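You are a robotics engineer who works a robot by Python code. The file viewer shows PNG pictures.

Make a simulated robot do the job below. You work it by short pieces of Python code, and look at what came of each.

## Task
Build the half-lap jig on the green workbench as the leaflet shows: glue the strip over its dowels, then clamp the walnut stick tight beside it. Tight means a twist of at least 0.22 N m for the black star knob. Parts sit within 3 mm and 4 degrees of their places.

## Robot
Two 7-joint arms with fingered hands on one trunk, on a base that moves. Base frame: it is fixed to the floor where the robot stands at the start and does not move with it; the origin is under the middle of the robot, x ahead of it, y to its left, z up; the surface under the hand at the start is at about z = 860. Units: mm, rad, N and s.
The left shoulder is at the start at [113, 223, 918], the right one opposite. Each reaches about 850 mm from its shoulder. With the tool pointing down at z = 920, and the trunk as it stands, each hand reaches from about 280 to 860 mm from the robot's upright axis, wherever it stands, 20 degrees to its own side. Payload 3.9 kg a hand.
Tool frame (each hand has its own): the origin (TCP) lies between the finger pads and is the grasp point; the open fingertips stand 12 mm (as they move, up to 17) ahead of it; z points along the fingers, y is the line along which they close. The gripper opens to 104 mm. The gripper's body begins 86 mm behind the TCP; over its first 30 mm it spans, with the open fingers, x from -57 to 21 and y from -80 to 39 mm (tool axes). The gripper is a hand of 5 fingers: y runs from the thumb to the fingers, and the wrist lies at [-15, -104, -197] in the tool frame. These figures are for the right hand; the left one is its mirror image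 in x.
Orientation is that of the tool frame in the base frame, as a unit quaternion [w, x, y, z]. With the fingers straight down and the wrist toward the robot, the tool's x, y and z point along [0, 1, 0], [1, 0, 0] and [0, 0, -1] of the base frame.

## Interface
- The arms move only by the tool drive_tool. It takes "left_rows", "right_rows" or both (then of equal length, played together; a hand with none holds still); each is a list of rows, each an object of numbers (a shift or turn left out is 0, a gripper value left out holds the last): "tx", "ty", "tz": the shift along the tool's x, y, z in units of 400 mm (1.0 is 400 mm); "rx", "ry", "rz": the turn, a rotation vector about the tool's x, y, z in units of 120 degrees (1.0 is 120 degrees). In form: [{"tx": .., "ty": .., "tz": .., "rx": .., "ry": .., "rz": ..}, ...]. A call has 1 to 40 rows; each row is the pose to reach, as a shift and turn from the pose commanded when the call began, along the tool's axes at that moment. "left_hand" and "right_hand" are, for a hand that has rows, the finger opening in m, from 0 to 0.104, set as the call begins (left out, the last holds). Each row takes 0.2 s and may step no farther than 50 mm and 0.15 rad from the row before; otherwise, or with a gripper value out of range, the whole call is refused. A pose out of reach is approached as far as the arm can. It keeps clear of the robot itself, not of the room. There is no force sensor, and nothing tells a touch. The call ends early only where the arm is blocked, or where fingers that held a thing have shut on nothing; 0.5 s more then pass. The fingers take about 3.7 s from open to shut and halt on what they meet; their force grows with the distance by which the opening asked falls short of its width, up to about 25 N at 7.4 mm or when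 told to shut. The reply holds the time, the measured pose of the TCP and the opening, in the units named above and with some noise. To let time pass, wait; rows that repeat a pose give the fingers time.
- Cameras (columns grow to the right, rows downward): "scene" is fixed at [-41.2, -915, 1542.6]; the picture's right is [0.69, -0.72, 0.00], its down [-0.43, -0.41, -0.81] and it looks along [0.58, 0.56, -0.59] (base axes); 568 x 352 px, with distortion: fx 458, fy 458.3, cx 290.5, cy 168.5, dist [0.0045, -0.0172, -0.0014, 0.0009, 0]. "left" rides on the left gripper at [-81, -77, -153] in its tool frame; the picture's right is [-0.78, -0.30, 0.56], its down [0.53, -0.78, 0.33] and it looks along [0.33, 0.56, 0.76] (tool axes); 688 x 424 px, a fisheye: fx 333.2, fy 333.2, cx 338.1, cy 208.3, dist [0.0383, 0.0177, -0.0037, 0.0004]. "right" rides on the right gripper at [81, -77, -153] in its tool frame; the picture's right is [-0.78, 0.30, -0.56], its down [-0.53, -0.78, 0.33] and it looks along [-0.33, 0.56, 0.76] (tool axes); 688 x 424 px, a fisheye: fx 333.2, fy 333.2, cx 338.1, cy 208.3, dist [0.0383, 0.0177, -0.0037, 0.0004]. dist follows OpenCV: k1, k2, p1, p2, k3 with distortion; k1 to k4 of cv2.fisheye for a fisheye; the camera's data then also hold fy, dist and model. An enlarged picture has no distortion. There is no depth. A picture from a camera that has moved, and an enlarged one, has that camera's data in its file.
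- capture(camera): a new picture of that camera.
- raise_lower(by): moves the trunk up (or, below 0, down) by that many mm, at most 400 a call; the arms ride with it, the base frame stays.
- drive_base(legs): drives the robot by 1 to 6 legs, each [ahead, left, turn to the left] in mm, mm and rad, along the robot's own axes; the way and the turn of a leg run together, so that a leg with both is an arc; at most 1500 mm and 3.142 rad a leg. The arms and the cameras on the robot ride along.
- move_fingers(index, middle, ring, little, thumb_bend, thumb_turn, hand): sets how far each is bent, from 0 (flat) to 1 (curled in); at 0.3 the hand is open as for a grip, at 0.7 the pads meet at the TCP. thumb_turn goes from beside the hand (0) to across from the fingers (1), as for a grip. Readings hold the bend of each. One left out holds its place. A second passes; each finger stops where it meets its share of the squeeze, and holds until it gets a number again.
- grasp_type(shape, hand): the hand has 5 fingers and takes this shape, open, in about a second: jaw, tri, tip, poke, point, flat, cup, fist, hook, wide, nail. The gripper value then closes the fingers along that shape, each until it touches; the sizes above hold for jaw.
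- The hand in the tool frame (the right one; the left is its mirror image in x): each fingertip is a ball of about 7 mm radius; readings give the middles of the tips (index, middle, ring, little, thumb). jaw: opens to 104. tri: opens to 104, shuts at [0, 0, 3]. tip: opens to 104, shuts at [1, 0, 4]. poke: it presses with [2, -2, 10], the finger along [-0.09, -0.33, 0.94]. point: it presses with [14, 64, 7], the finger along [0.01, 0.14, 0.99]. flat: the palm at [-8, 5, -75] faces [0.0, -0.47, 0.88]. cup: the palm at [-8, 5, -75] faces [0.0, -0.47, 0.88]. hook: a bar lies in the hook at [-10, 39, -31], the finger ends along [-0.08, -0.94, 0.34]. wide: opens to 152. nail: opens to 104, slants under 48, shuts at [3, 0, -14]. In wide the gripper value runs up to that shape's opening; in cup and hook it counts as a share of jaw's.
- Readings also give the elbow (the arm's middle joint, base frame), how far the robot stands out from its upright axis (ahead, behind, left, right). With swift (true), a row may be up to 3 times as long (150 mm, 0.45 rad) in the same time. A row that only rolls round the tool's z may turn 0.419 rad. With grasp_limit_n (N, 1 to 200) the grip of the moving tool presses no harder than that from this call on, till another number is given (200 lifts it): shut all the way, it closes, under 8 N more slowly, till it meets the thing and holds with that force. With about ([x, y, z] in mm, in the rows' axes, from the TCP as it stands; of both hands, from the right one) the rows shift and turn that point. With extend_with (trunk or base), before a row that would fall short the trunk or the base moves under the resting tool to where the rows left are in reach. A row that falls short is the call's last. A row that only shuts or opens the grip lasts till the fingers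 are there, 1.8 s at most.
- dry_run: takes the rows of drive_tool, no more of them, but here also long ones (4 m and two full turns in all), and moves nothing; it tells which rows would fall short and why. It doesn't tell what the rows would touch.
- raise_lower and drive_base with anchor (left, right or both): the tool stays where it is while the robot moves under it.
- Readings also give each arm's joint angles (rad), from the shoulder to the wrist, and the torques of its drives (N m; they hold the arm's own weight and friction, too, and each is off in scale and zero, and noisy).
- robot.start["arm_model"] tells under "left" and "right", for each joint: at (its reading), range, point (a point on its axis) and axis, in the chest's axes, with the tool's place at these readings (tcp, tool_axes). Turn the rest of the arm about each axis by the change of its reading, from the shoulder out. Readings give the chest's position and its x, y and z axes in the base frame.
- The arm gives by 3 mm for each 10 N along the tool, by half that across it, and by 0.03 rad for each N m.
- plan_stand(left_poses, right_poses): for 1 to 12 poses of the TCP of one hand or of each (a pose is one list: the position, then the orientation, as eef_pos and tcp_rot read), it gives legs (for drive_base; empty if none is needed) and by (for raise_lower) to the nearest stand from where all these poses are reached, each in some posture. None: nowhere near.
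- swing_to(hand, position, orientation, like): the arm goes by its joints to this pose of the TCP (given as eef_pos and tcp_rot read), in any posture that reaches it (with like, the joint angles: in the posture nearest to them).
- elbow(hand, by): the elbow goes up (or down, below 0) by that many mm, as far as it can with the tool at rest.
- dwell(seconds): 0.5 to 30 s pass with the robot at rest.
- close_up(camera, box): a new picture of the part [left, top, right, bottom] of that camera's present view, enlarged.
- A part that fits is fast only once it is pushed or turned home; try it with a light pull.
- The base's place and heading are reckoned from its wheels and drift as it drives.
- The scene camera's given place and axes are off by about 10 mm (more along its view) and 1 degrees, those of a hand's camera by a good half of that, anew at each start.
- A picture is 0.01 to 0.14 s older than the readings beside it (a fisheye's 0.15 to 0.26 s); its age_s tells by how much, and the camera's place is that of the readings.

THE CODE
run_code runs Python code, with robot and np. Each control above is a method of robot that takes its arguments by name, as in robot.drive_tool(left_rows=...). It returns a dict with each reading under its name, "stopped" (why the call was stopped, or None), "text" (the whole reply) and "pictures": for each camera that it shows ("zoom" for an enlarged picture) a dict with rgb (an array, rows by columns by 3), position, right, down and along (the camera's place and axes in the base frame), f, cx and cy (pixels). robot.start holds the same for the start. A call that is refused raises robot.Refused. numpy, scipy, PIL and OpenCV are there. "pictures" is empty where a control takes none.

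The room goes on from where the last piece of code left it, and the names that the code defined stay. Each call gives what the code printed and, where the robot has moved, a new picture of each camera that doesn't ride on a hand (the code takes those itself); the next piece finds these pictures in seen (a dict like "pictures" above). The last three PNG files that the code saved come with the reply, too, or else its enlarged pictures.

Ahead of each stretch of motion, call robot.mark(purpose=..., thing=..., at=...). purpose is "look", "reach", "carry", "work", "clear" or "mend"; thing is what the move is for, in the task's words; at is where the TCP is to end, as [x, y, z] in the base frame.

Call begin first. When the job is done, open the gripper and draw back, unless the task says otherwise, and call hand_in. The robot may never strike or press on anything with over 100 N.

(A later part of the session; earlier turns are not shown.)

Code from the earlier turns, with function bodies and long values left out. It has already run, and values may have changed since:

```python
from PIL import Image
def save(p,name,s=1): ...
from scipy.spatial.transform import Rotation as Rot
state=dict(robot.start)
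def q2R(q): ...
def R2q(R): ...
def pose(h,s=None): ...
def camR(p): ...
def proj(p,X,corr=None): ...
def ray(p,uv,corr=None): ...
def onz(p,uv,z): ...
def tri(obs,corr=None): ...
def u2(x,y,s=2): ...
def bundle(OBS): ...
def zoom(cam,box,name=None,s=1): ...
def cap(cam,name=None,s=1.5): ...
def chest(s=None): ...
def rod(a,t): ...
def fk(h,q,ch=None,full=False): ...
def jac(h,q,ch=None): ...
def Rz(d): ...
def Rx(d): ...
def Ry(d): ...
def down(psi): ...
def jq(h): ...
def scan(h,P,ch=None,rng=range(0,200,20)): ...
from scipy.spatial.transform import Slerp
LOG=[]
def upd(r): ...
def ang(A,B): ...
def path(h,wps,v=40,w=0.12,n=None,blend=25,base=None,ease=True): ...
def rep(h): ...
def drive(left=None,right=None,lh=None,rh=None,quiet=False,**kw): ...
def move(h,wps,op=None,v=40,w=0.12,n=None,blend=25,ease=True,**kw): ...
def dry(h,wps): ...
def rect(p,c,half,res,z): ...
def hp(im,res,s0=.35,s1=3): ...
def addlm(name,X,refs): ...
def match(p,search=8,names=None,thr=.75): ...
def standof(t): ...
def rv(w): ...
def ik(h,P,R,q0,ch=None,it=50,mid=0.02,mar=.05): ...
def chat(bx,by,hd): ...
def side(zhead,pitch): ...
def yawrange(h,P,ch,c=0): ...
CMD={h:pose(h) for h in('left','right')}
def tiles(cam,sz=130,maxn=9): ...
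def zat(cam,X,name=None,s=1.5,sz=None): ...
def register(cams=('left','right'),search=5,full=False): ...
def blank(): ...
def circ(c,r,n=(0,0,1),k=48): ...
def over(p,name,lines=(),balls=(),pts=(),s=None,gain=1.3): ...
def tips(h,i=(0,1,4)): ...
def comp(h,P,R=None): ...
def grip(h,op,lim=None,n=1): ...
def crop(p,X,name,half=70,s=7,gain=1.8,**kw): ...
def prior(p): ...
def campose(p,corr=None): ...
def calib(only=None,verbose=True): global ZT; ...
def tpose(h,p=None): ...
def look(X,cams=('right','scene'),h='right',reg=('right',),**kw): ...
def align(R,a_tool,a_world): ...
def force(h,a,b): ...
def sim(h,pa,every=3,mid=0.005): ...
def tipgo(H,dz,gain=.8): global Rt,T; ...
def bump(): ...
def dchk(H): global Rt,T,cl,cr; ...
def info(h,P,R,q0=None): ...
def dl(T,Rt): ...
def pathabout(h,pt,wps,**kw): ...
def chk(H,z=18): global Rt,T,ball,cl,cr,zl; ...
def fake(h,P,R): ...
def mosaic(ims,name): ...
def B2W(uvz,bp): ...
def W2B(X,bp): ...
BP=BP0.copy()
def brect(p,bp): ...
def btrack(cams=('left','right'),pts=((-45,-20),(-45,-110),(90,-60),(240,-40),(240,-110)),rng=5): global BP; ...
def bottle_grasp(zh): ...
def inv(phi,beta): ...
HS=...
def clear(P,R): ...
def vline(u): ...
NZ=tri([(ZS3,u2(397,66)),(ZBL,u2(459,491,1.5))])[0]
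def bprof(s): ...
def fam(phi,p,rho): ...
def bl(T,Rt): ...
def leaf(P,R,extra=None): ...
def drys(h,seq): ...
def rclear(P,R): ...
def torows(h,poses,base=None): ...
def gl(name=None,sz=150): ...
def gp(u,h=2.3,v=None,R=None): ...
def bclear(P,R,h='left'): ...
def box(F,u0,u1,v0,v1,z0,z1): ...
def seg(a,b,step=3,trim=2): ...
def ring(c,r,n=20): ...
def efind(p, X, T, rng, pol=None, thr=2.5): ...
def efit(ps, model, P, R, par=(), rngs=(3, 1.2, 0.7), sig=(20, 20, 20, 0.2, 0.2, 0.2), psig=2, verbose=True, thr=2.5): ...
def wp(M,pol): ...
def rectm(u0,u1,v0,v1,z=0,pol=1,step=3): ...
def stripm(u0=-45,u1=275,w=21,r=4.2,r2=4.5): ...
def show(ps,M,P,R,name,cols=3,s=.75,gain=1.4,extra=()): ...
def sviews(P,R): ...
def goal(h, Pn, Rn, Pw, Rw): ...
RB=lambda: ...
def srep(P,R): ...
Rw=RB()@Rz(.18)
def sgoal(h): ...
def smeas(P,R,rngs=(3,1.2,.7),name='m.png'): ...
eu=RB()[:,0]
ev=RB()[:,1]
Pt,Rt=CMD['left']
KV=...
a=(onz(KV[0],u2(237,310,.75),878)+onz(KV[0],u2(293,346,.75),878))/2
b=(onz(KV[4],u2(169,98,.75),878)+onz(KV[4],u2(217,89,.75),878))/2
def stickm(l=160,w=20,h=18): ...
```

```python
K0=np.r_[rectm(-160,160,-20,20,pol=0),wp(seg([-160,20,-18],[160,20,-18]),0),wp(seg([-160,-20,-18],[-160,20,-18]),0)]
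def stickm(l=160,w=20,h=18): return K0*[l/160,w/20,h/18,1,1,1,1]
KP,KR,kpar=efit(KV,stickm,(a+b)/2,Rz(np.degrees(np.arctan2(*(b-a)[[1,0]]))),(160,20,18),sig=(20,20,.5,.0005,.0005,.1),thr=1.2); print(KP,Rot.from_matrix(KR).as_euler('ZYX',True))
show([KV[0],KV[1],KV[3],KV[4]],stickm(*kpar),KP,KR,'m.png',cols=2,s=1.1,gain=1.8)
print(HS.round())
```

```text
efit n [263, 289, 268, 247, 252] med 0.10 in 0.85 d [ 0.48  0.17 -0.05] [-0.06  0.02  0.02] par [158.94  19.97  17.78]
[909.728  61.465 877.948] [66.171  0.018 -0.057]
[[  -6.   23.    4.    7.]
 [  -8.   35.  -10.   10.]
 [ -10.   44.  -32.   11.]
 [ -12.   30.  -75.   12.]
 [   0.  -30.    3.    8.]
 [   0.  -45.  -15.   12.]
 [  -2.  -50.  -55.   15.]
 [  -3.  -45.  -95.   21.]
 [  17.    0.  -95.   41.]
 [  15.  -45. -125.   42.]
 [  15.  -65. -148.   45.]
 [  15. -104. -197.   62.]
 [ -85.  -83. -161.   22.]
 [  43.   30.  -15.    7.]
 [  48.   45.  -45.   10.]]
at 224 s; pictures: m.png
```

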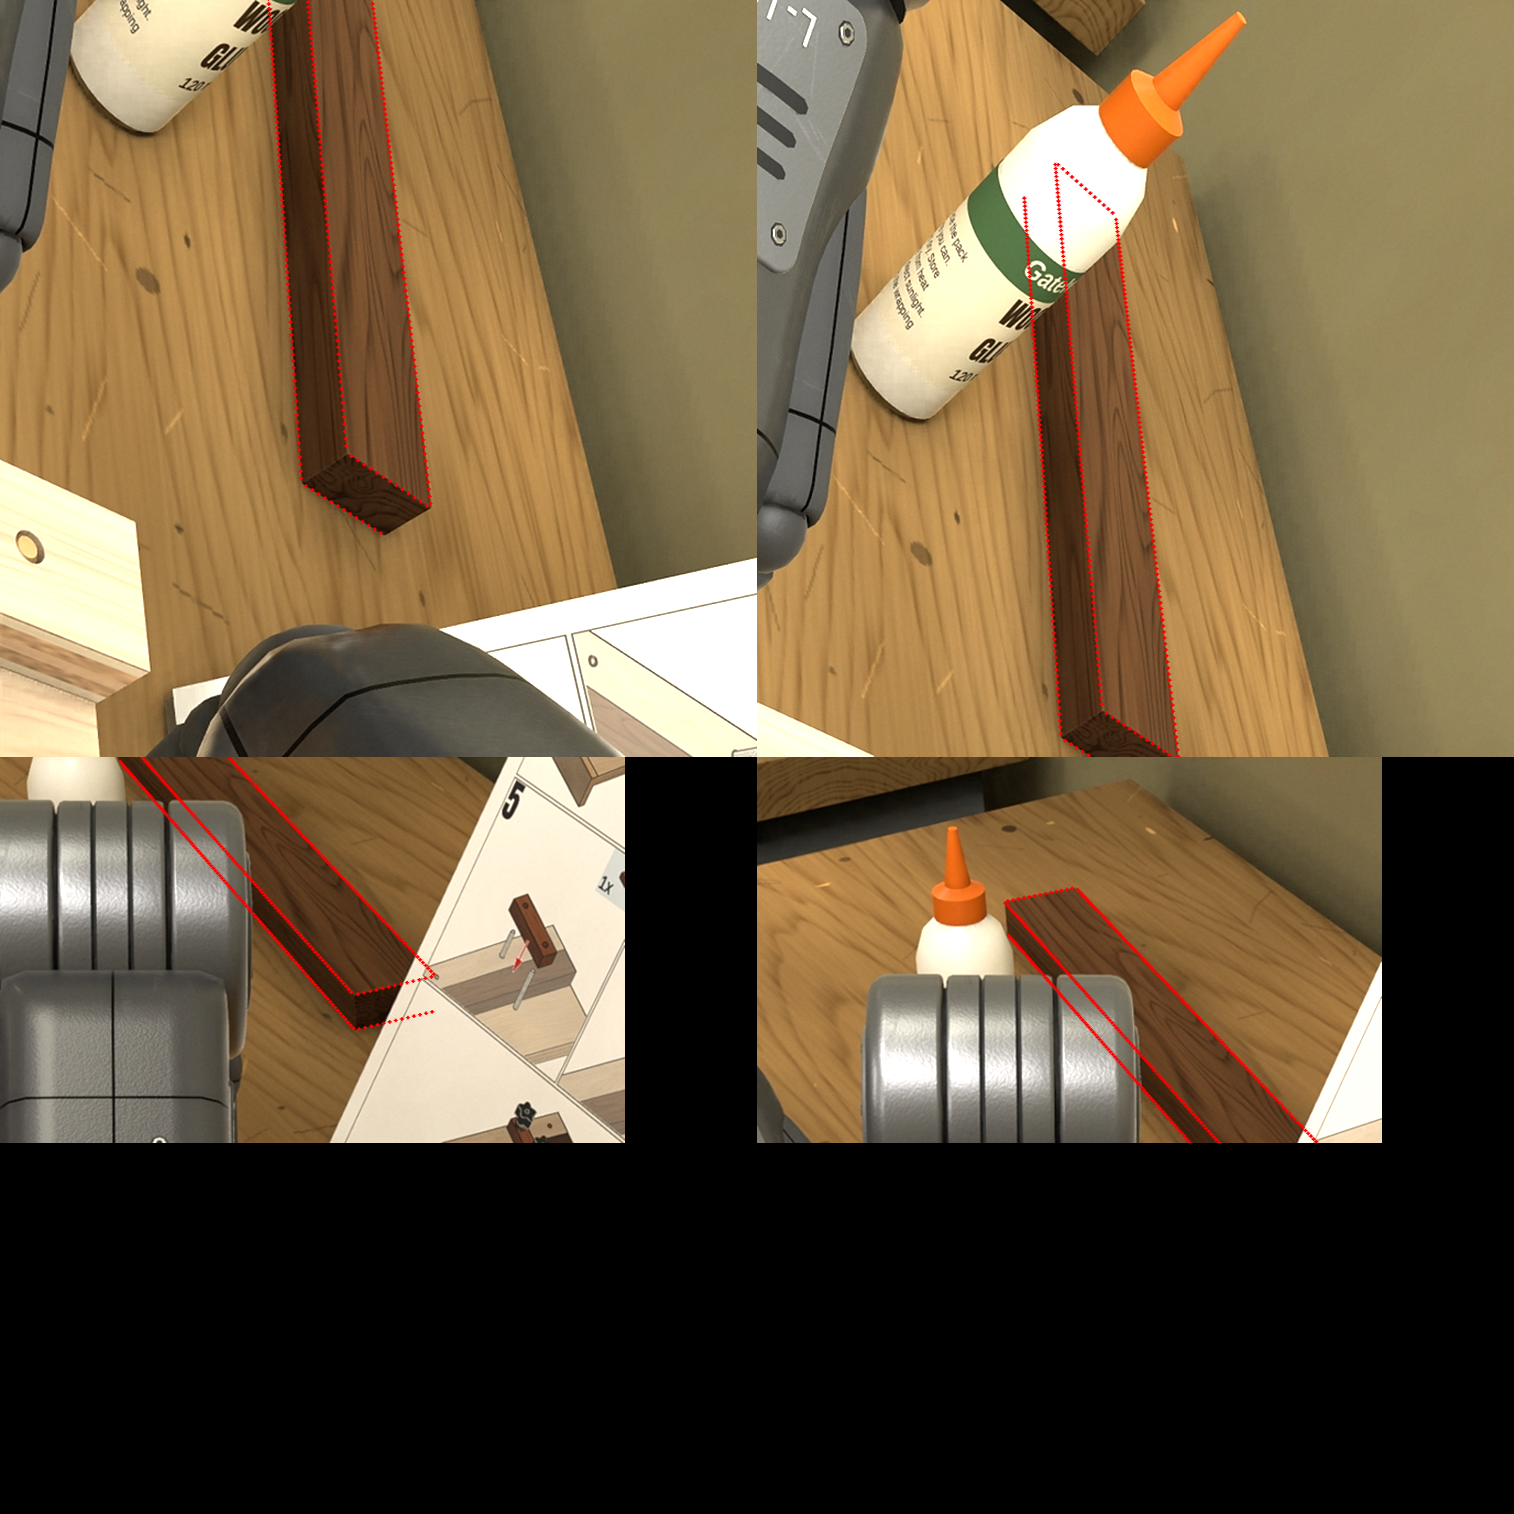

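```python
KP=KP+KR[:,0]*1.0; ka=66.17; KR=Rz(ka)
NZ2,e=tri([(KV[1],u2(846-516,10,.75)),(KV[4],u2(649-516,563-516,.75))]); print('nozzle',NZ2,e,NZ)
BOT=np.array([[*NZ2[:2],NZ2[2]-s,bprof(s)] for s in range(0,130,3)])
def leafd(X,r):
    a=np.array([725,-150.5,862]); e1=np.array([603-725,-547.8+150.5,0]); e2=np.array([867.6-725,-194.2+150.5,262]); L1,L2=np.linalg.norm(e1),np.linalg.norm(e2); e1/=L1;e2/=L2
    d=X-a; q=np.clip(d@e1,0,L1)[:,None]*e1+np.clip(d@e2,0,L2)[:,None]*e2; return (np.linalg.norm(d-q,axis=1)-r).min()
def sph(h,P,R,q=None):
    H=np.r_[HS,[[-55,-85,-165,10],[-30,-85,-165,10]]].astype(float)
    if h=='right': H[:,0]*=-1
    S=np.c_[P+H[:,:3]@R.T,H[:,3]]
    if q is not None:
        pts=fk(h,q,None,True)[2]; S=np.r_[S,np.c_[np.linspace(pts[5],pts[3],8),np.linspace(48,62,8)]]
    return S
def sd2(A,B): return (np.linalg.norm(A[:,None,:3]-B[None,:,:3],axis=2)-A[:,None,3]-B[None,:,3]).min()
def chk(h,pa,obj=None,every=1,q=None):
    q=jq(h) if q is None else q; o='right' if h=='left' else 'left'; O=sph(o,*pose(o),jq(o)); ST=np.array([[*B2W([150,v,z],BP),4] for v in(0,-70) for z in range(20,50,4)])
    for i,(P,R) in enumerate(pa):
        q,e=ik(h,P,R,q,None,25,mid=.005,mar=.02); S=sph(h,P,R,q)
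        if i%every and i<len(pa)-1: continue
        s='%d %s q %s e %.1f elb %d | bot %d arm %d leaf %d other %d stud %d'%(i,P.round(),q.round(2),e,S[-1,2],sd2(S[:-8],BOT),sd2(S[-8:],BOT),leafd(S[:,:3],S[:,3]),sd2(S,O),sd2(S,ST))
        if obj is not None:
            K=np.c_[P+obj[:,:3]@R.T,obj[:,3]]; s+=' | obj bot %d leaf %d other %d stud %d umax %d'%(sd2(K,BOT),leafd(K[:,:3],K[:,3]),sd2(K,O),sd2(K,ST),(K[:,:3]@eu).max())
        print(s)
    return q
Rk=down(ka-90); Rk=rv(Rk[:,0]*np.radians(4))@Rk; print(Rk@[15,-104,-197])
Gk=np.array([KP[0],KP[1],875.5]); P0,R0=CMD['left']
pa=path('left',[(P0+[0,0,70],R0),([740,-25,1015],Slerp([0,1],Rot.from_matrix([R0,Rk]))(.65).as_matrix()),([895,45,1000],Rk),(Gk+[0,0,45],Rk)],v=40,blend=40)
q=chk('left',pa+[(Gk,Rk)]); print(drys('left',pa+[(Gk,Rk)]))
```

```text
nozzle [ 806.505   75.5   1004.459] [0.12, 0.12] [ 804.352   76.017 1004.832]
[-76.271  50.085 203.775]
0 [529. -93. 894.] q [ 0.74  0.72 -0.9   2.05  1.36 -1.28 -0.54] e 0.0 elb 1015 | bot 193 arm 204 leaf 161 other 78 stud 15
1 [529. -93. 908.] q [ 0.77  0.72 -0.89  2.06  1.38 -1.3  -0.52] e 0.0 elb 1020 | bot 198 arm 208 leaf 165 other 72 stud 21
2 [530. -93. 930.] q [ 0.81  0.72 -0.88  2.08  1.41 -1.33 -0.48] e 0.0 elb 1029 | bot 206 arm 213 leaf 173 other 66 stud 26
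3 [538. -91. 952.] q [ 0.86  0.73 -0.86  2.08  1.46 -1.36 -0.46] e 0.0 elb 1041 | bot 210 arm 215 leaf 179 other 71 stud 35
4 [556. -85. 967.] q [ 0.9   0.75 -0.84  2.07  1.45 -1.36 -0.37] e 0.0 elb 1050 | bot 210 arm 215 leaf 169 other 78 stud 30
5 [582. -76. 973.] q [ 0.92  0.78 -0.82  2.03  1.43 -1.35 -0.31] e 0.0 elb 1058 | bot 201 arm 210 leaf 151 other 94 stud 33
6 [607. -68. 980.] q [ 0.94  0.79 -0.81  1.99  1.41 -1.35 -0.24] e 0.0 elb 1065 | bot 189 arm 204 leaf 136 other 116 stud 52
7 [632. -60. 987.] q [ 0.96  0.81 -0.8   1.95  1.38 -1.35 -0.18] e 0.0 elb 1072 | bot 172 arm 199 leaf 124 other 142 stud 77
8 [658. -52. 993.] q [ 0.99  0.81 -0.8   1.9   1.35 -1.35 -0.11] e 0.0 elb 1079 | bot 156 arm 194 leaf 117 other 167 stud 104
9 [ 683.  -44. 1000.] q [ 1.02  0.81 -0.8   1.85  1.31 -1.35 -0.04] e 0.0 elb 1085 | bot 134 arm 191 leaf 116 other 192 stud 133
10 [ 708.  -35. 1007.] q [ 1.06  0.81 -0.81  1.79  1.27 -1.36  0.02] e 0.0 elb 1092 | bot 114 arm 188 leaf 116 other 219 stud 162
11 [ 735.  -26. 1012.] q [ 1.09  0.8  -0.82  1.72  1.23 -1.37  0.08] e 0.0 elb 1098 | bot 95 arm 183 leaf 111 other 248 stud 189
12 [ 766.  -13. 1012.] q [ 1.12  0.79 -0.83  1.63  1.18 -1.37  0.12] e 0.0 elb 1103 | bot 76 arm 175 leaf 116 other 259 stud 217
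13 [ 800.    2. 1009.] q [ 1.15  0.77 -0.84  1.51  1.13 -1.35  0.14] e 0.0 elb 1107 | bot 48 arm 163 leaf 132 other 277 stud 247
14 [ 835.   18. 1006.] q [ 1.19  0.73 -0.86  1.37  1.09 -1.34  0.16] e 0.0 elb 1113 | bot 24 arm 153 leaf 158 other 298 stud 276
15 [ 868.   33. 1001.] q [ 1.23  0.69 -0.87  1.22  1.03 -1.31  0.17] e 0.0 elb 1119 | bot 20 arm 145 leaf 187 other 322 stud 302
16 [892.  46. 985.] q [ 1.24  0.66 -0.89  1.1   0.99 -1.27  0.18] e 0.0 elb 1119 | bot 30 arm 129 leaf 181 other 338 stud 309
17 [903.  54. 960.] q [ 1.21  0.64 -0.89  1.02  1.   -1.2   0.13] e 0.0 elb 1112 | bot 29 arm 108 leaf 179 other 343 stud 303
18 [907.  59. 938.] q [ 1.19  0.63 -0.89  0.98  1.   -1.15  0.1 ] e 0.0 elb 1104 | bot 27 arm 90 leaf 177 other 342 stud 295
19 [909.  61. 925.] q [ 1.17  0.62 -0.89  0.95  1.   -1.12  0.08] e 0.0 elb 1100 | bot 28 arm 80 leaf 177 other 343 stud 291
20 [910.  62. 920.] q [ 1.17  0.62 -0.9   0.94  1.01 -1.11  0.08] e 0.0 elb 1099 | bot 29 arm 77 leaf 177 other 343 stud 289
21 [910.  62. 876.] q [ 1.11  0.59 -0.9   0.88  1.   -1.02  0.05] e 0.0 elb 1082 | bot 21 arm 37 leaf 169 other 336 stud 269
every row is in reach
at 224 s; pictures: scene
```

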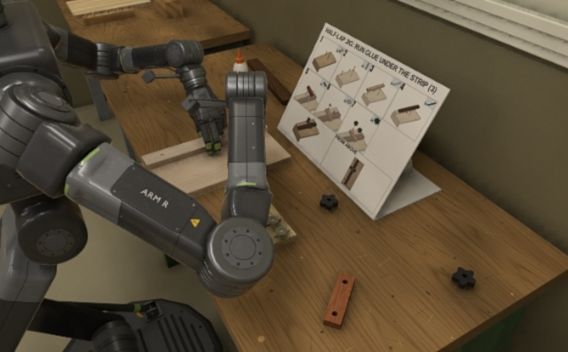

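```python
sl=Slerp([0,1],Rot.from_matrix([R0,Rk]))
pa=path('left',[(P0+[0,0,75],R0),([740,-40,1020],sl(.65).as_matrix()),([905,30,1020],Rk),(Gk+[4,-2,45],Rk)],v=40,blend=40)
q=chk('left',pa,every=2)
robot.mark(purpose='reach',thing='walnut stick',at=[float(v) for v in Gk])
drive(left=pa+[pa[-1]],lh=56)
V=register(); pl=cap('left','a_left.png'); z=zat('right',NZ2,'z1.png',sz=150); rep('right')
```

```text
0 [529. -93. 894.] q [ 0.74  0.72 -0.9   2.05  1.36 -1.28 -0.54] e 0.0 elb 1015 | bot 193 arm 204 leaf 161 other 78 stud 15
2 [530. -93. 929.] q [ 0.81  0.72 -0.88  2.08  1.41 -1.33 -0.48] e 0.0 elb 1029 | bot 206 arm 214 leaf 174 other 66 stud 26
4 [552. -88. 970.] q [ 0.9   0.74 -0.84  2.07  1.46 -1.37 -0.37] e 0.0 elb 1051 | bot 215 arm 217 leaf 174 other 75 stud 36
6 [602. -75. 984.] q [ 0.95  0.78 -0.82  2.    1.41 -1.36 -0.24] e 0.0 elb 1065 | bot 197 arm 207 leaf 139 other 108 stud 51
8 [653. -62. 997.] q [ 1.01  0.79 -0.81  1.9   1.35 -1.36 -0.11] e 0.0 elb 1079 | bot 166 arm 198 leaf 114 other 156 stud 100
10 [ 704.  -49. 1010.] q [ 1.08  0.78 -0.82  1.79  1.26 -1.37  0.03] e 0.0 elb 1092 | bot 130 arm 191 leaf 110 other 205 stud 156
12 [ 761.  -31. 1020.] q [ 1.15  0.75 -0.85  1.63  1.18 -1.38  0.13] e 0.0 elb 1106 | bot 94 arm 180 leaf 101 other 248 stud 208
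14 [ 831.   -1. 1020.] q [ 1.23  0.7  -0.87  1.37  1.09 -1.36  0.16] e 0.0 elb 1119 | bot 47 arm 164 leaf 138 other 289 stud 270
16 [ 894.   28. 1011.] q [ 1.3   0.62 -0.9   1.07  1.   -1.31  0.19] e 0.0 elb 1133 | bot 47 arm 148 leaf 174 other 335 stud 317
18 [911.  49. 958.] q [ 1.24  0.61 -0.91  0.96  1.01 -1.18  0.11] e 0.0 elb 1116 | bot 37 arm 105 leaf 172 other 344 stud 305
20 [914.  59. 925.] q [ 1.19  0.61 -0.91  0.92  1.01 -1.11  0.07] e 0.0 elb 1103 | bot 33 arm 79 leaf 174 other 344 stud 293
21 [914.  60. 920.] q [ 1.19  0.61 -0.91  0.91  1.01 -1.1   0.06] e 0.0 elb 1102 | bot 33 arm 76 leaf 175 other 344 stud 292
left at [914.1  60.8 920.1] err [-0.   0.4 -0.4] rot [ 0.001 -0.002 -0.004] open 55.5 q [ 1.143  0.585 -0.789  0.92   0.934 -1.141  0.033] t 229.0
[0, 1, 2, 5, 2, 2, 1, 0]
('right', 229.0) 12 med 0.07 bad 0 vs tcp [ 0.7  0.9 -0.9] vs cam [ 0.5 -0.4  0.8] [-0.3 -0.1  0.4]
('left', 229.0) 1 med 0.02 bad 0 vs tcp [ 1.5  1.  -0.2] vs cam [ 0.1 -0.7  0.1] [ 0.1 -0.4  0.2]
right at [ 501.1 -265.1  960.5] err [ 1.1 -0.1  0.5] rot [ 0.001 -0.003 -0.005] open 0.1 q [ 0.841  0.768 -0.815  2.15   1.274 -1.339 -0.106] t 229.0
at 229 s; pictures: scene, a_left.png, z1.png
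```

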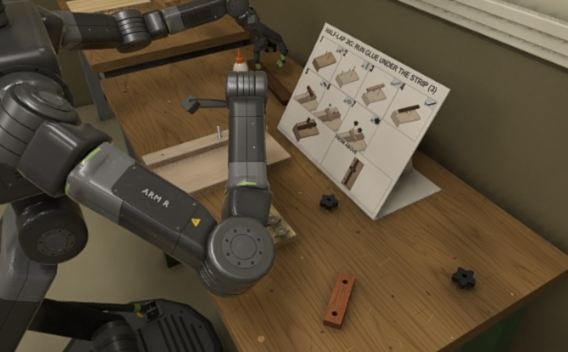

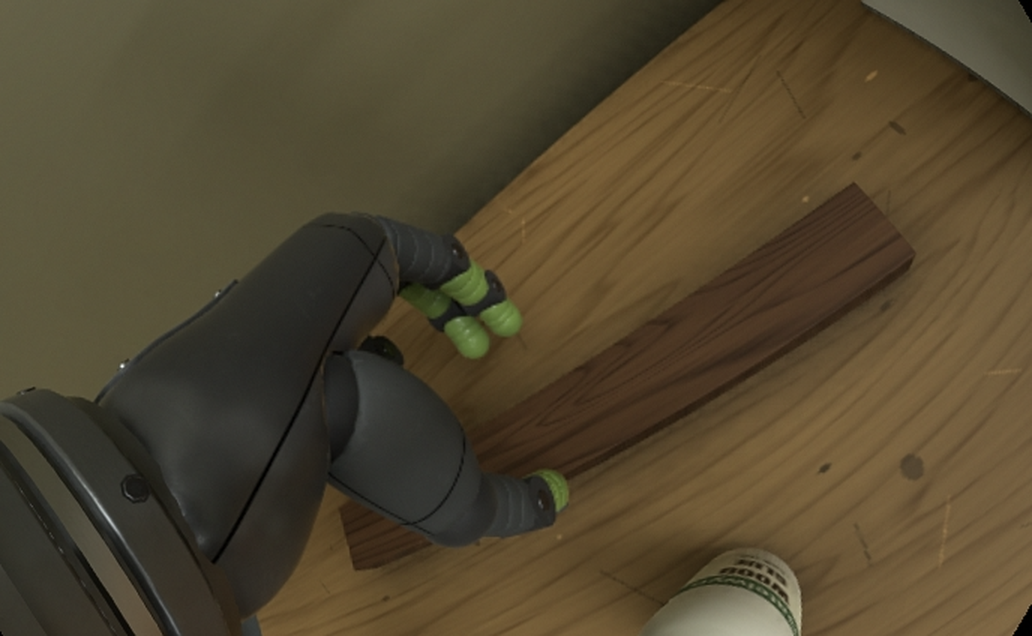

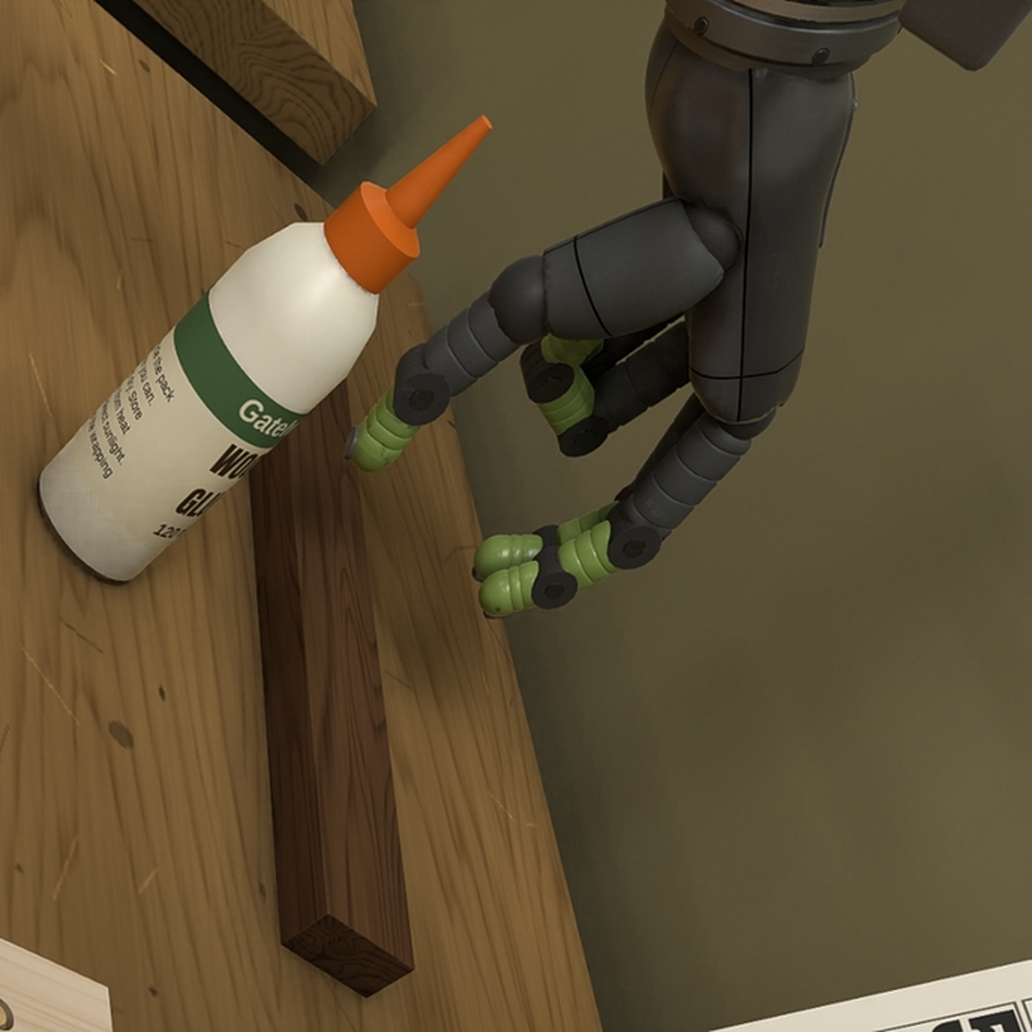

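```python
ps=[zat('left',KP+KR@[u,0,0],sz=130) for u in(-140,-40,150)]+[zat('right',KP+KR@[u,0,0],sz=130) for u in(-130,0)]
P1,R1,kp=efit(ps,stickm,KP,KR,(160,20,18),sig=(20,20,.5,.0005,.0005,.1),thr=1.2); print(P1,Rot.from_matrix(R1).as_euler('ZYX',True))
zs=zat('scene',NZ2+[0,0,30],sz=120)
show(ps+[zs],stickm(*kp),P1,R1,'m.png',gain=1.7,extra=[np.array([NZ2,NZ2+[0,0,45]])]+[circ(c,r,c-campose(ps[-1])[0]) for c,r in tips('left')])
print(tpose('left')[0],state['left_fingertips'])
```

```text
efit n [71, 92, 55, 271, 288] med 0.06 in 0.92 d [-0.89 -0.26 -0.18] [-0.03  0.01  0.01] par [158.92  20.05  17.75]
[910.008  61.464 877.772] [66.185  0.014 -0.025]
[915.559  61.817 919.893] [[-8.5, 35.4, 4.2], [9.0, 34.5, 3.8], [24.6, -6.3, -54.4], [36.2, -8.1, -61.6], [0.1, -36.6, 3.1]]
at 229 s; pictures: m.png
```

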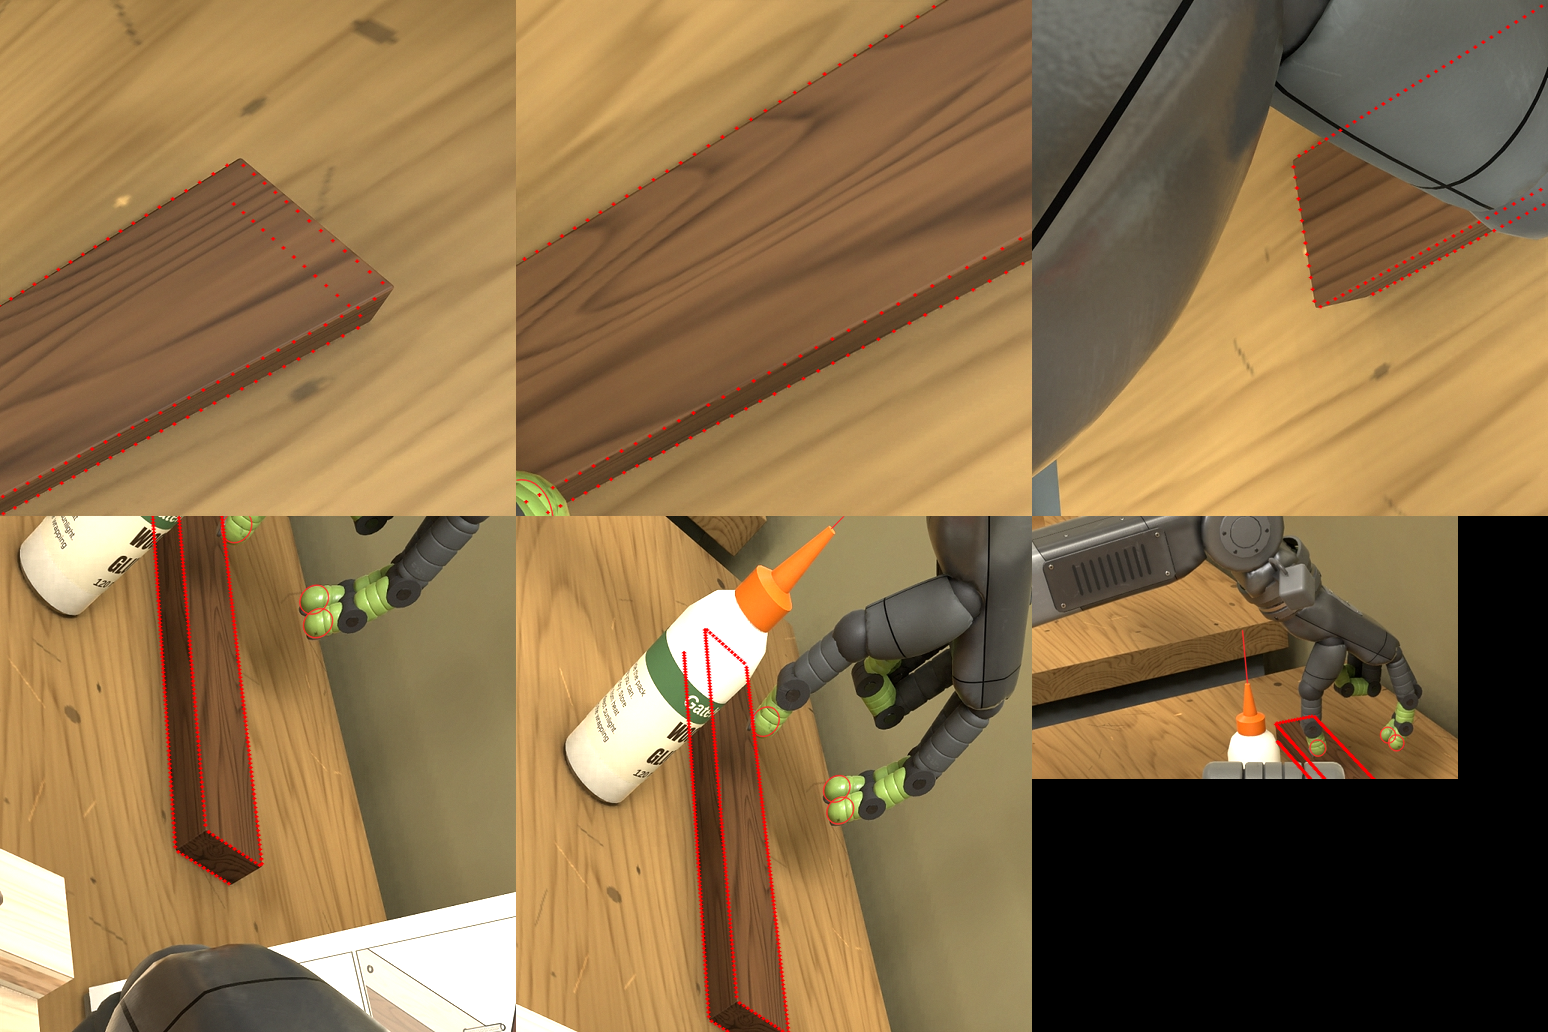

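```python
KP,KR=P1,Rz(66.185); KM=np.r_[rectm(-159,159,-20,20,pol=0)]
Gk=np.array([KP[0],KP[1],875.6]); Pc,_=comp('left',Gk); print(Pc)
pa=path('left',[(Pc+[0,0,15],Rk),(Pc,Rk)],n=6,blend=5); drive(left=pa+[pa[-1]])
V=register(); print(tpose('left')[0]-Gk,[c.round(1) for c,r in tips('left')])
ps=[zat('left',Gk,sz=170),zat('right',Gk+[0,0,20],sz=130)]
show(ps,KM,KP,KR,'m.png',cols=2,s=1.1,gain=1.7,extra=[circ(c,r,c-campose(ps[-1])[0]) for c,r in tips('left')])
```

```text
[908.582  60.026 876.207]
left at [909.3  61.  876.9] err [0.7 1.  0.7] rot [ 0.001 -0.002 -0.004] open 55.5 q [ 1.066  0.576 -0.787  0.911  0.916 -1.065  0.033] t 230.5
[0, 0, 0, 2, 5, 2, 2, 1, 0]
('right', 230.5) 12 med 0.09 bad 0 vs tcp [ 0.7  1.  -0.9] vs cam [ 0.5 -0.4  0.8] [-0.3 -0.   0.5]
[-1.086  0.193  0.346] [array([937.4,  39.6, 869.2]), array([943.8,  56. , 869.8]), array([875.4,  76.7, 875.4])]
at 231 s; pictures: scene, m.png
```

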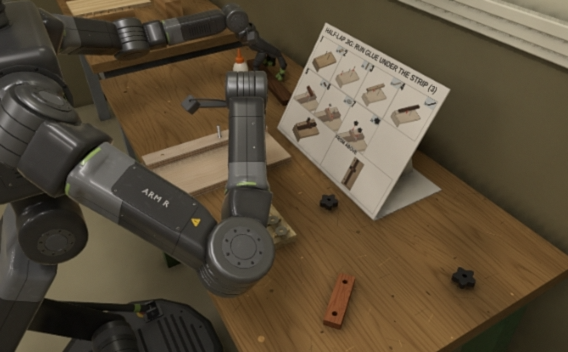

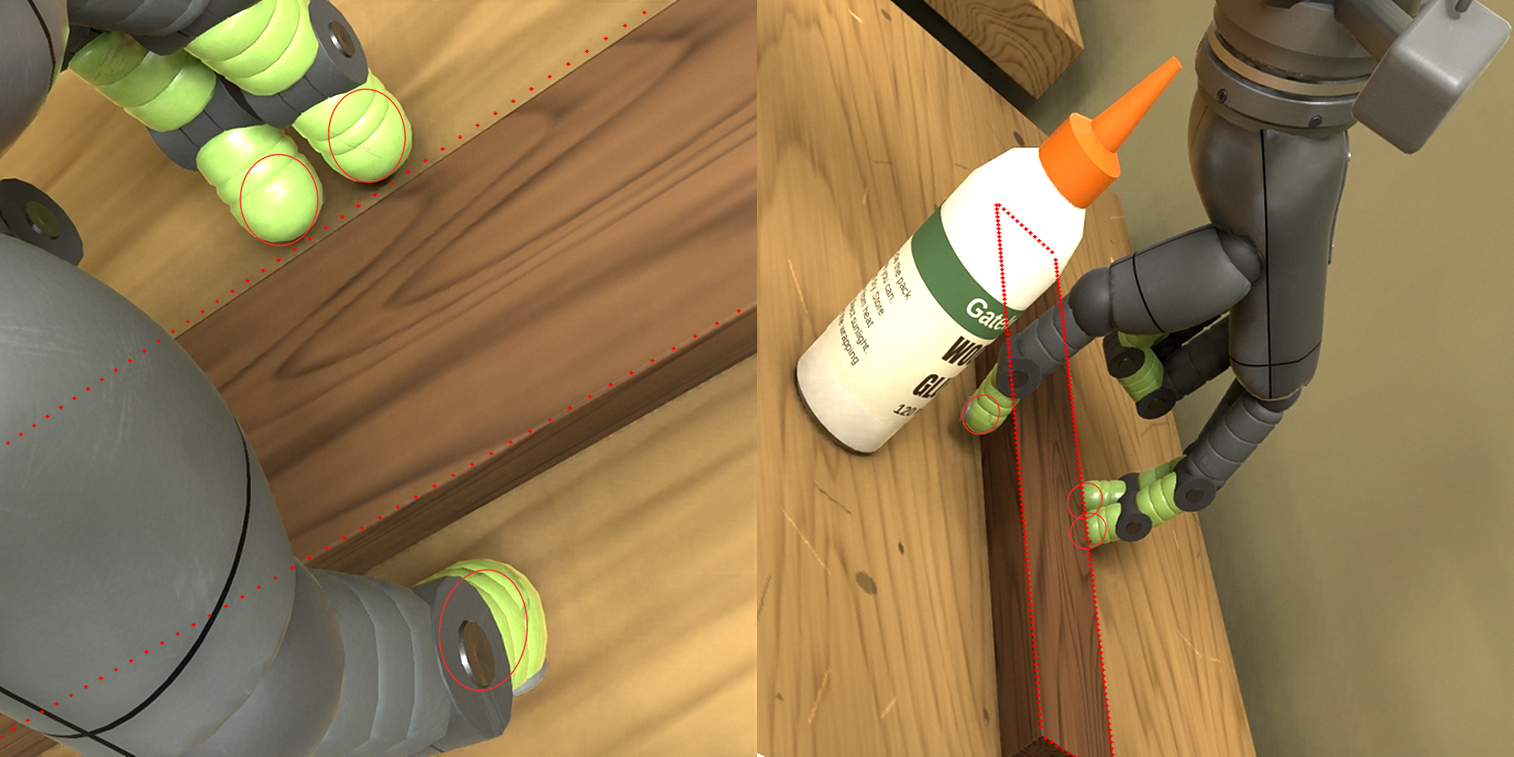

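```python
P0,R0=CMD['left']; drive(left=[(P0-[0,0,2.5],R0)],lh=48,grasp_limit_n=17,quiet=True)
grip('left',0,17)
def kviews(P,R): return [zat('left',P+R@[u,0,0],sz=150) for u in(-130,-20,150)]+[zat('right',P+R@[u,0,0],sz=130) for u in(-120,0,120)]
ps=kviews(KP,KR); P1,R1,_=efit(ps,lambda:KM,KP,KR,thr=1.2,rngs=(4,2,1)); print(P1,Rot.from_matrix(R1).as_euler('ZYX',True),tpose('left')[0],[c.round(1) for c,r in tips('left')]); show(ps,KM,P1,R1,'m.png',gain=1.7)
P0,R0=CMD['left']
KO=np.array([[*(R0.T@(KP+KR@[u,v,-9]-P0)),10] for u in np.linspace(-150,150,21) for v in(-11,11)])
Pw=B2W([115,-43,18+35],BP); Pt,Rt=goal('left',KP,KR,Pw,RB()); print(Pt)
sl=Slerp([0,1],Rot.from_matrix([R0,Rt])); S=lambda s: sl(s).as_matrix()
pa=path('left',[(P0+[2,-1,40],R0),(P0+[2,-4,185],R0),([760,30,1060],S(.25)),([600,-50,1040],S(.9)),(Pt+[0,0,50],Rt),(Pt,Rt)],v=32,w=.09,blend=35)
print(len(pa)); q=chk('left',pa,KO,2); print(drys('left',pa))
```

```text
left at [909.5  60.1 873.3] err [ 0.9  0.1 -0.4] rot [ 0.001 -0.006 -0.003] open 37.9 q [ 1.065  0.572 -0.787  0.906  0.916 -1.058  0.031] t 231.9
[[-8.4, 27.0, 4.0], [7.8, 27.0, 3.1], [25.0, -7.6, -63.0], [35.9, -6.6, -68.5], [-1.3, -23.0, 1.6]]
efit n [60, 51, 32, 172, 179, 167] med 0.12 in 0.77 d [-0.08 -2.29 -0.32] [-0.19  0.08 -0.06] par []
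[912.067  60.465 877.448] [66.128  0.078 -0.191] [909.412  60.738 873.229] [array([930.4,  42.2, 867.4]), array([937. ,  57. , 868.4]), array([887.8,  68.9, 873.2])]
[ 516.594 -131.456  926.735]
34
0 [909.  60. 876.] q [ 1.07  0.57 -0.79  0.9   0.91 -1.06  0.04] e 0.0 elb 1071 | bot 19 arm 37 leaf 167 other 333 stud 267 | obj bot 57 leaf 119 other 337 stud 263 umax 877
2 [910.  60. 895.] q [ 1.1   0.57 -0.79  0.92  0.92 -1.1   0.05] e 0.0 elb 1078 | bot 23 arm 53 leaf 169 other 335 stud 275 | obj bot 58 leaf 115 other 331 stud 263 umax 878
4 [910.  59. 932.] q [ 1.15  0.59 -0.79  0.95  0.93 -1.17  0.06] e 0.0 elb 1093 | bot 30 arm 83 leaf 176 other 343 stud 294 | obj bot 59 leaf 107 other 321 stud 264 umax 880
6 [911.  58. 987.] q [ 1.24  0.6  -0.79  0.98  0.94 -1.28  0.08] e 0.0 elb 1117 | bot 47 arm 131 leaf 188 other 359 stud 313 | obj bot 67 leaf 98 other 312 stud 269 umax 880
8 [ 905.   55. 1044.] q [ 1.34  0.61 -0.79  1.01  0.96 -1.39  0.1 ] e 0.0 elb 1143 | bot 68 arm 175 leaf 205 other 370 stud 331 | obj bot 82 leaf 91 other 307 stud 280 umax 875
10 [ 857.   47. 1059.] q [ 1.28  0.7  -0.77  1.27  1.05 -1.47  0.11] e 0.0 elb 1134 | bot 50 arm 195 leaf 195 other 346 stud 326 | obj bot 56 leaf 89 other 259 stud 230 umax 851
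12 [ 794.   36. 1060.] q [ 1.2   0.8  -0.75  1.54  1.16 -1.5   0.14] e 0.0 elb 1123 | bot 57 arm 212 leaf 173 other 316 stud 279 | obj bot 39 leaf 128 other 210 stud 169 umax 816
14 [ 747.   23. 1058.] q [ 1.16  0.86 -0.75  1.7   1.26 -1.5   0.1 ] e 0.0 elb 1120 | bot 73 arm 224 leaf 165 other 300 stud 242 | obj bot 37 leaf 168 other 175 stud 133 umax 796
16 [ 717.    8. 1055.] q [ 1.15  0.87 -0.77  1.77  1.36 -1.49  0.  ] e 0.0 elb 1119 | bot 93 arm 227 leaf 162 other 267 stud 208 | obj bot 33 leaf 181 other 153 stud 116 umax 792
18 [ 687.   -7. 1051.] q [ 1.15  0.87 -0.78  1.83  1.44 -1.48 -0.1 ] e 0.0 elb 1117 | bot 123 arm 230 leaf 160 other 232 stud 176 | obj bot 36 leaf 179 other 146 stud 111 umax 784
20 [ 657.  -22. 1047.] q [ 1.15  0.86 -0.81  1.87  1.52 -1.48 -0.2 ] e 0.0 elb 1116 | bot 157 arm 232 leaf 157 other 199 stud 146 | obj bot 59 leaf 158 other 151 stud 113 umax 773
22 [ 627.  -36. 1043.] q [ 1.15  0.84 -0.84  1.92  1.59 -1.49 -0.29] e 0.0 elb 1114 | bot 186 arm 232 leaf 165 other 166 stud 121 | obj bot 98 leaf 122 other 161 stud 111 umax 757
24 [ 595.  -56. 1034.] q [ 1.16  0.79 -0.88  1.96  1.63 -1.48 -0.36] e 0.0 elb 1109 | bot 211 arm 232 leaf 177 other 129 stud 96 | obj bot 145 leaf 91 other 149 stud 96 umax 736
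26 [ 557.  -92. 1007.] q [ 1.13  0.71 -0.96  2.03  1.55 -1.43 -0.3 ] e 0.0 elb 1095 | bot 244 arm 227 leaf 186 other 78 stud 67 | obj bot 193 leaf 81 other 104 stud 62 umax 711
28 [ 526. -123.  977.] q [ 1.1   0.63 -1.05  2.06  1.46 -1.38 -0.27] e 0.0 elb 1080 | bot 256 arm 221 leaf 191 other 40 stud 47 | obj bot 237 leaf 85 other 68 stud 37 umax 690
30 [ 517. -131.  948.] q [ 1.06  0.62 -1.11  2.05  1.4  -1.32 -0.28] e 0.0 elb 1067 | bot 250 arm 218 leaf 182 other 21 stud 24 | obj bot 249 leaf 75 other 69 stud 9 umax 684
32 [ 517. -131.  929.] q [ 1.03  0.62 -1.14  2.04  1.37 -1.29 -0.3 ] e 0.0 elb 1060 | bot 242 arm 217 leaf 173 other 26 stud 6 | obj bot 249 leaf 66 other 76 stud 2 umax 684
33 [ 517. -131.  927.] q [ 1.03  0.63 -1.14  2.04  1.36 -1.28 -0.3 ] e 0.0 elb 1060 | bot 241 arm 216 leaf 172 other 27 stud 4 | obj bot 249 leaf 65 other 77 stud 2 umax 684
every row is in reach
at 232 s; pictures: scene, m.png
```

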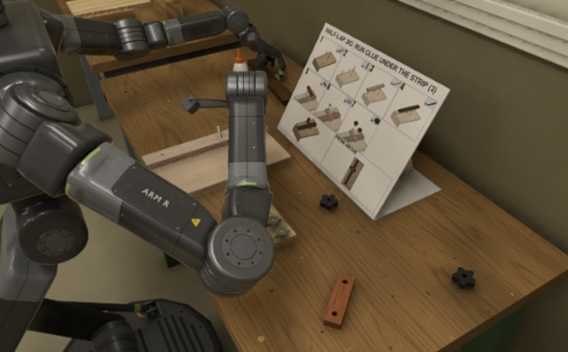

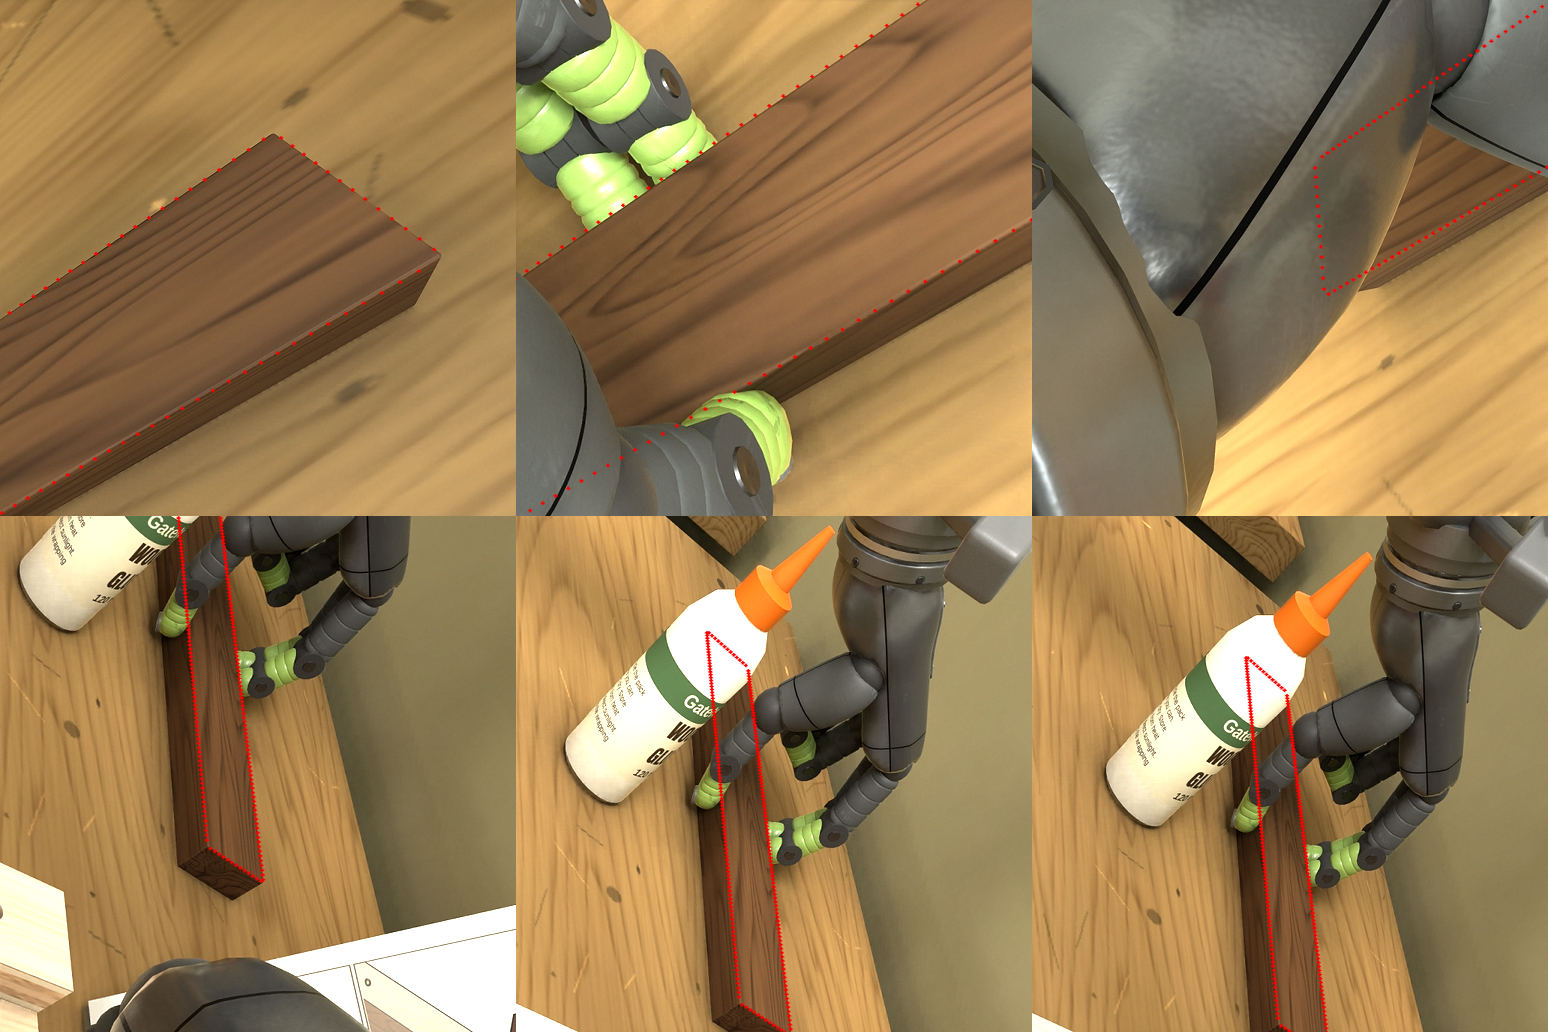

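```python
KP1=P1+[0,0,.3]; KR1=Rz(66.13)
Pw=B2W([115,-42.5,18+60],BP); Pt,Rt=goal('left',KP1,KR1,Pw,RB()); print(Pt)
sl=Slerp([0,1],Rot.from_matrix([R0,Rt])); S=lambda s: sl(s).as_matrix()
pa=path('left',[(P0+[2,-1,40],R0),(P0+[2,-4,190],R0),([760,30,1065],S(.25)),([600,-50,1040],S(.9)),(Pt+[0,0,35],Rt),(Pt,Rt)],v=30,w=.085,blend=35)
Pr,Rr=CMD['right']; pr_=path('right',[(Pr-ev*50,Rr)],n=8); pr_=[CMD['right']]*12+pr_; pr_+= [pr_[-1]]*(len(pa)-len(pr_)); info('right',*pr_[-1]); print(len(pa))
robot.mark(purpose='carry',thing='walnut stick',at=[float(v) for v in Pt-[0,0,54]])
drive(left=pa+[pa[-1]],right=pr_+[pr_[-1]])
V=register(); ps=kviews(Pw,RB()); show(ps,KM,Pw,RB(),'m.png'); pr=cap('right','a_right.png')
```

```text
[ 517.515 -128.826  951.759]
[ 0.79  0.93 -0.75  2.14  1.41 -1.28 -0.25] 0.0 elbow [ 193. -564. 1063.] u 353.0 wrist [ 433. -404. 1157.] u 534.0 cam [ 374. -324. 1113.] u 453.0
35
left at [ 517.9 -128.2  952.7] err [0.4 0.6 0.9] rot [ 0.001 -0.001 -0.002] open 36.3 q [ 0.913  0.555 -0.915  2.061  1.335 -1.48  -0.318] t 240.0
right at [ 484.9 -313.3  960.7] err [-0.2 -0.6  0.7] rot [ 0.001 -0.004 -0.005] open 0.1 q [ 0.782  0.916 -0.738  2.152  1.391 -1.292 -0.236] t 240.0
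[2, 10, 1, 11, 0, 2, 1, 0, 4, 0, 2, 0, 1]
('left', 240.0) 26 med 0.06 bad 0 vs tcp [-0.6  0.2 -0.8] vs cam [-0.2  0.   1.5] [ 1.4 -0.4 -0.1]
('right', 240.0) 8 med 0.05 bad 0 vs tcp [-0.1  0.4 -1.2] vs cam [-0.1 -1.1 -0.5] [-0.5  0.8 -0.1]
at 240 s; pictures: scene, m.png, a_right.png
```

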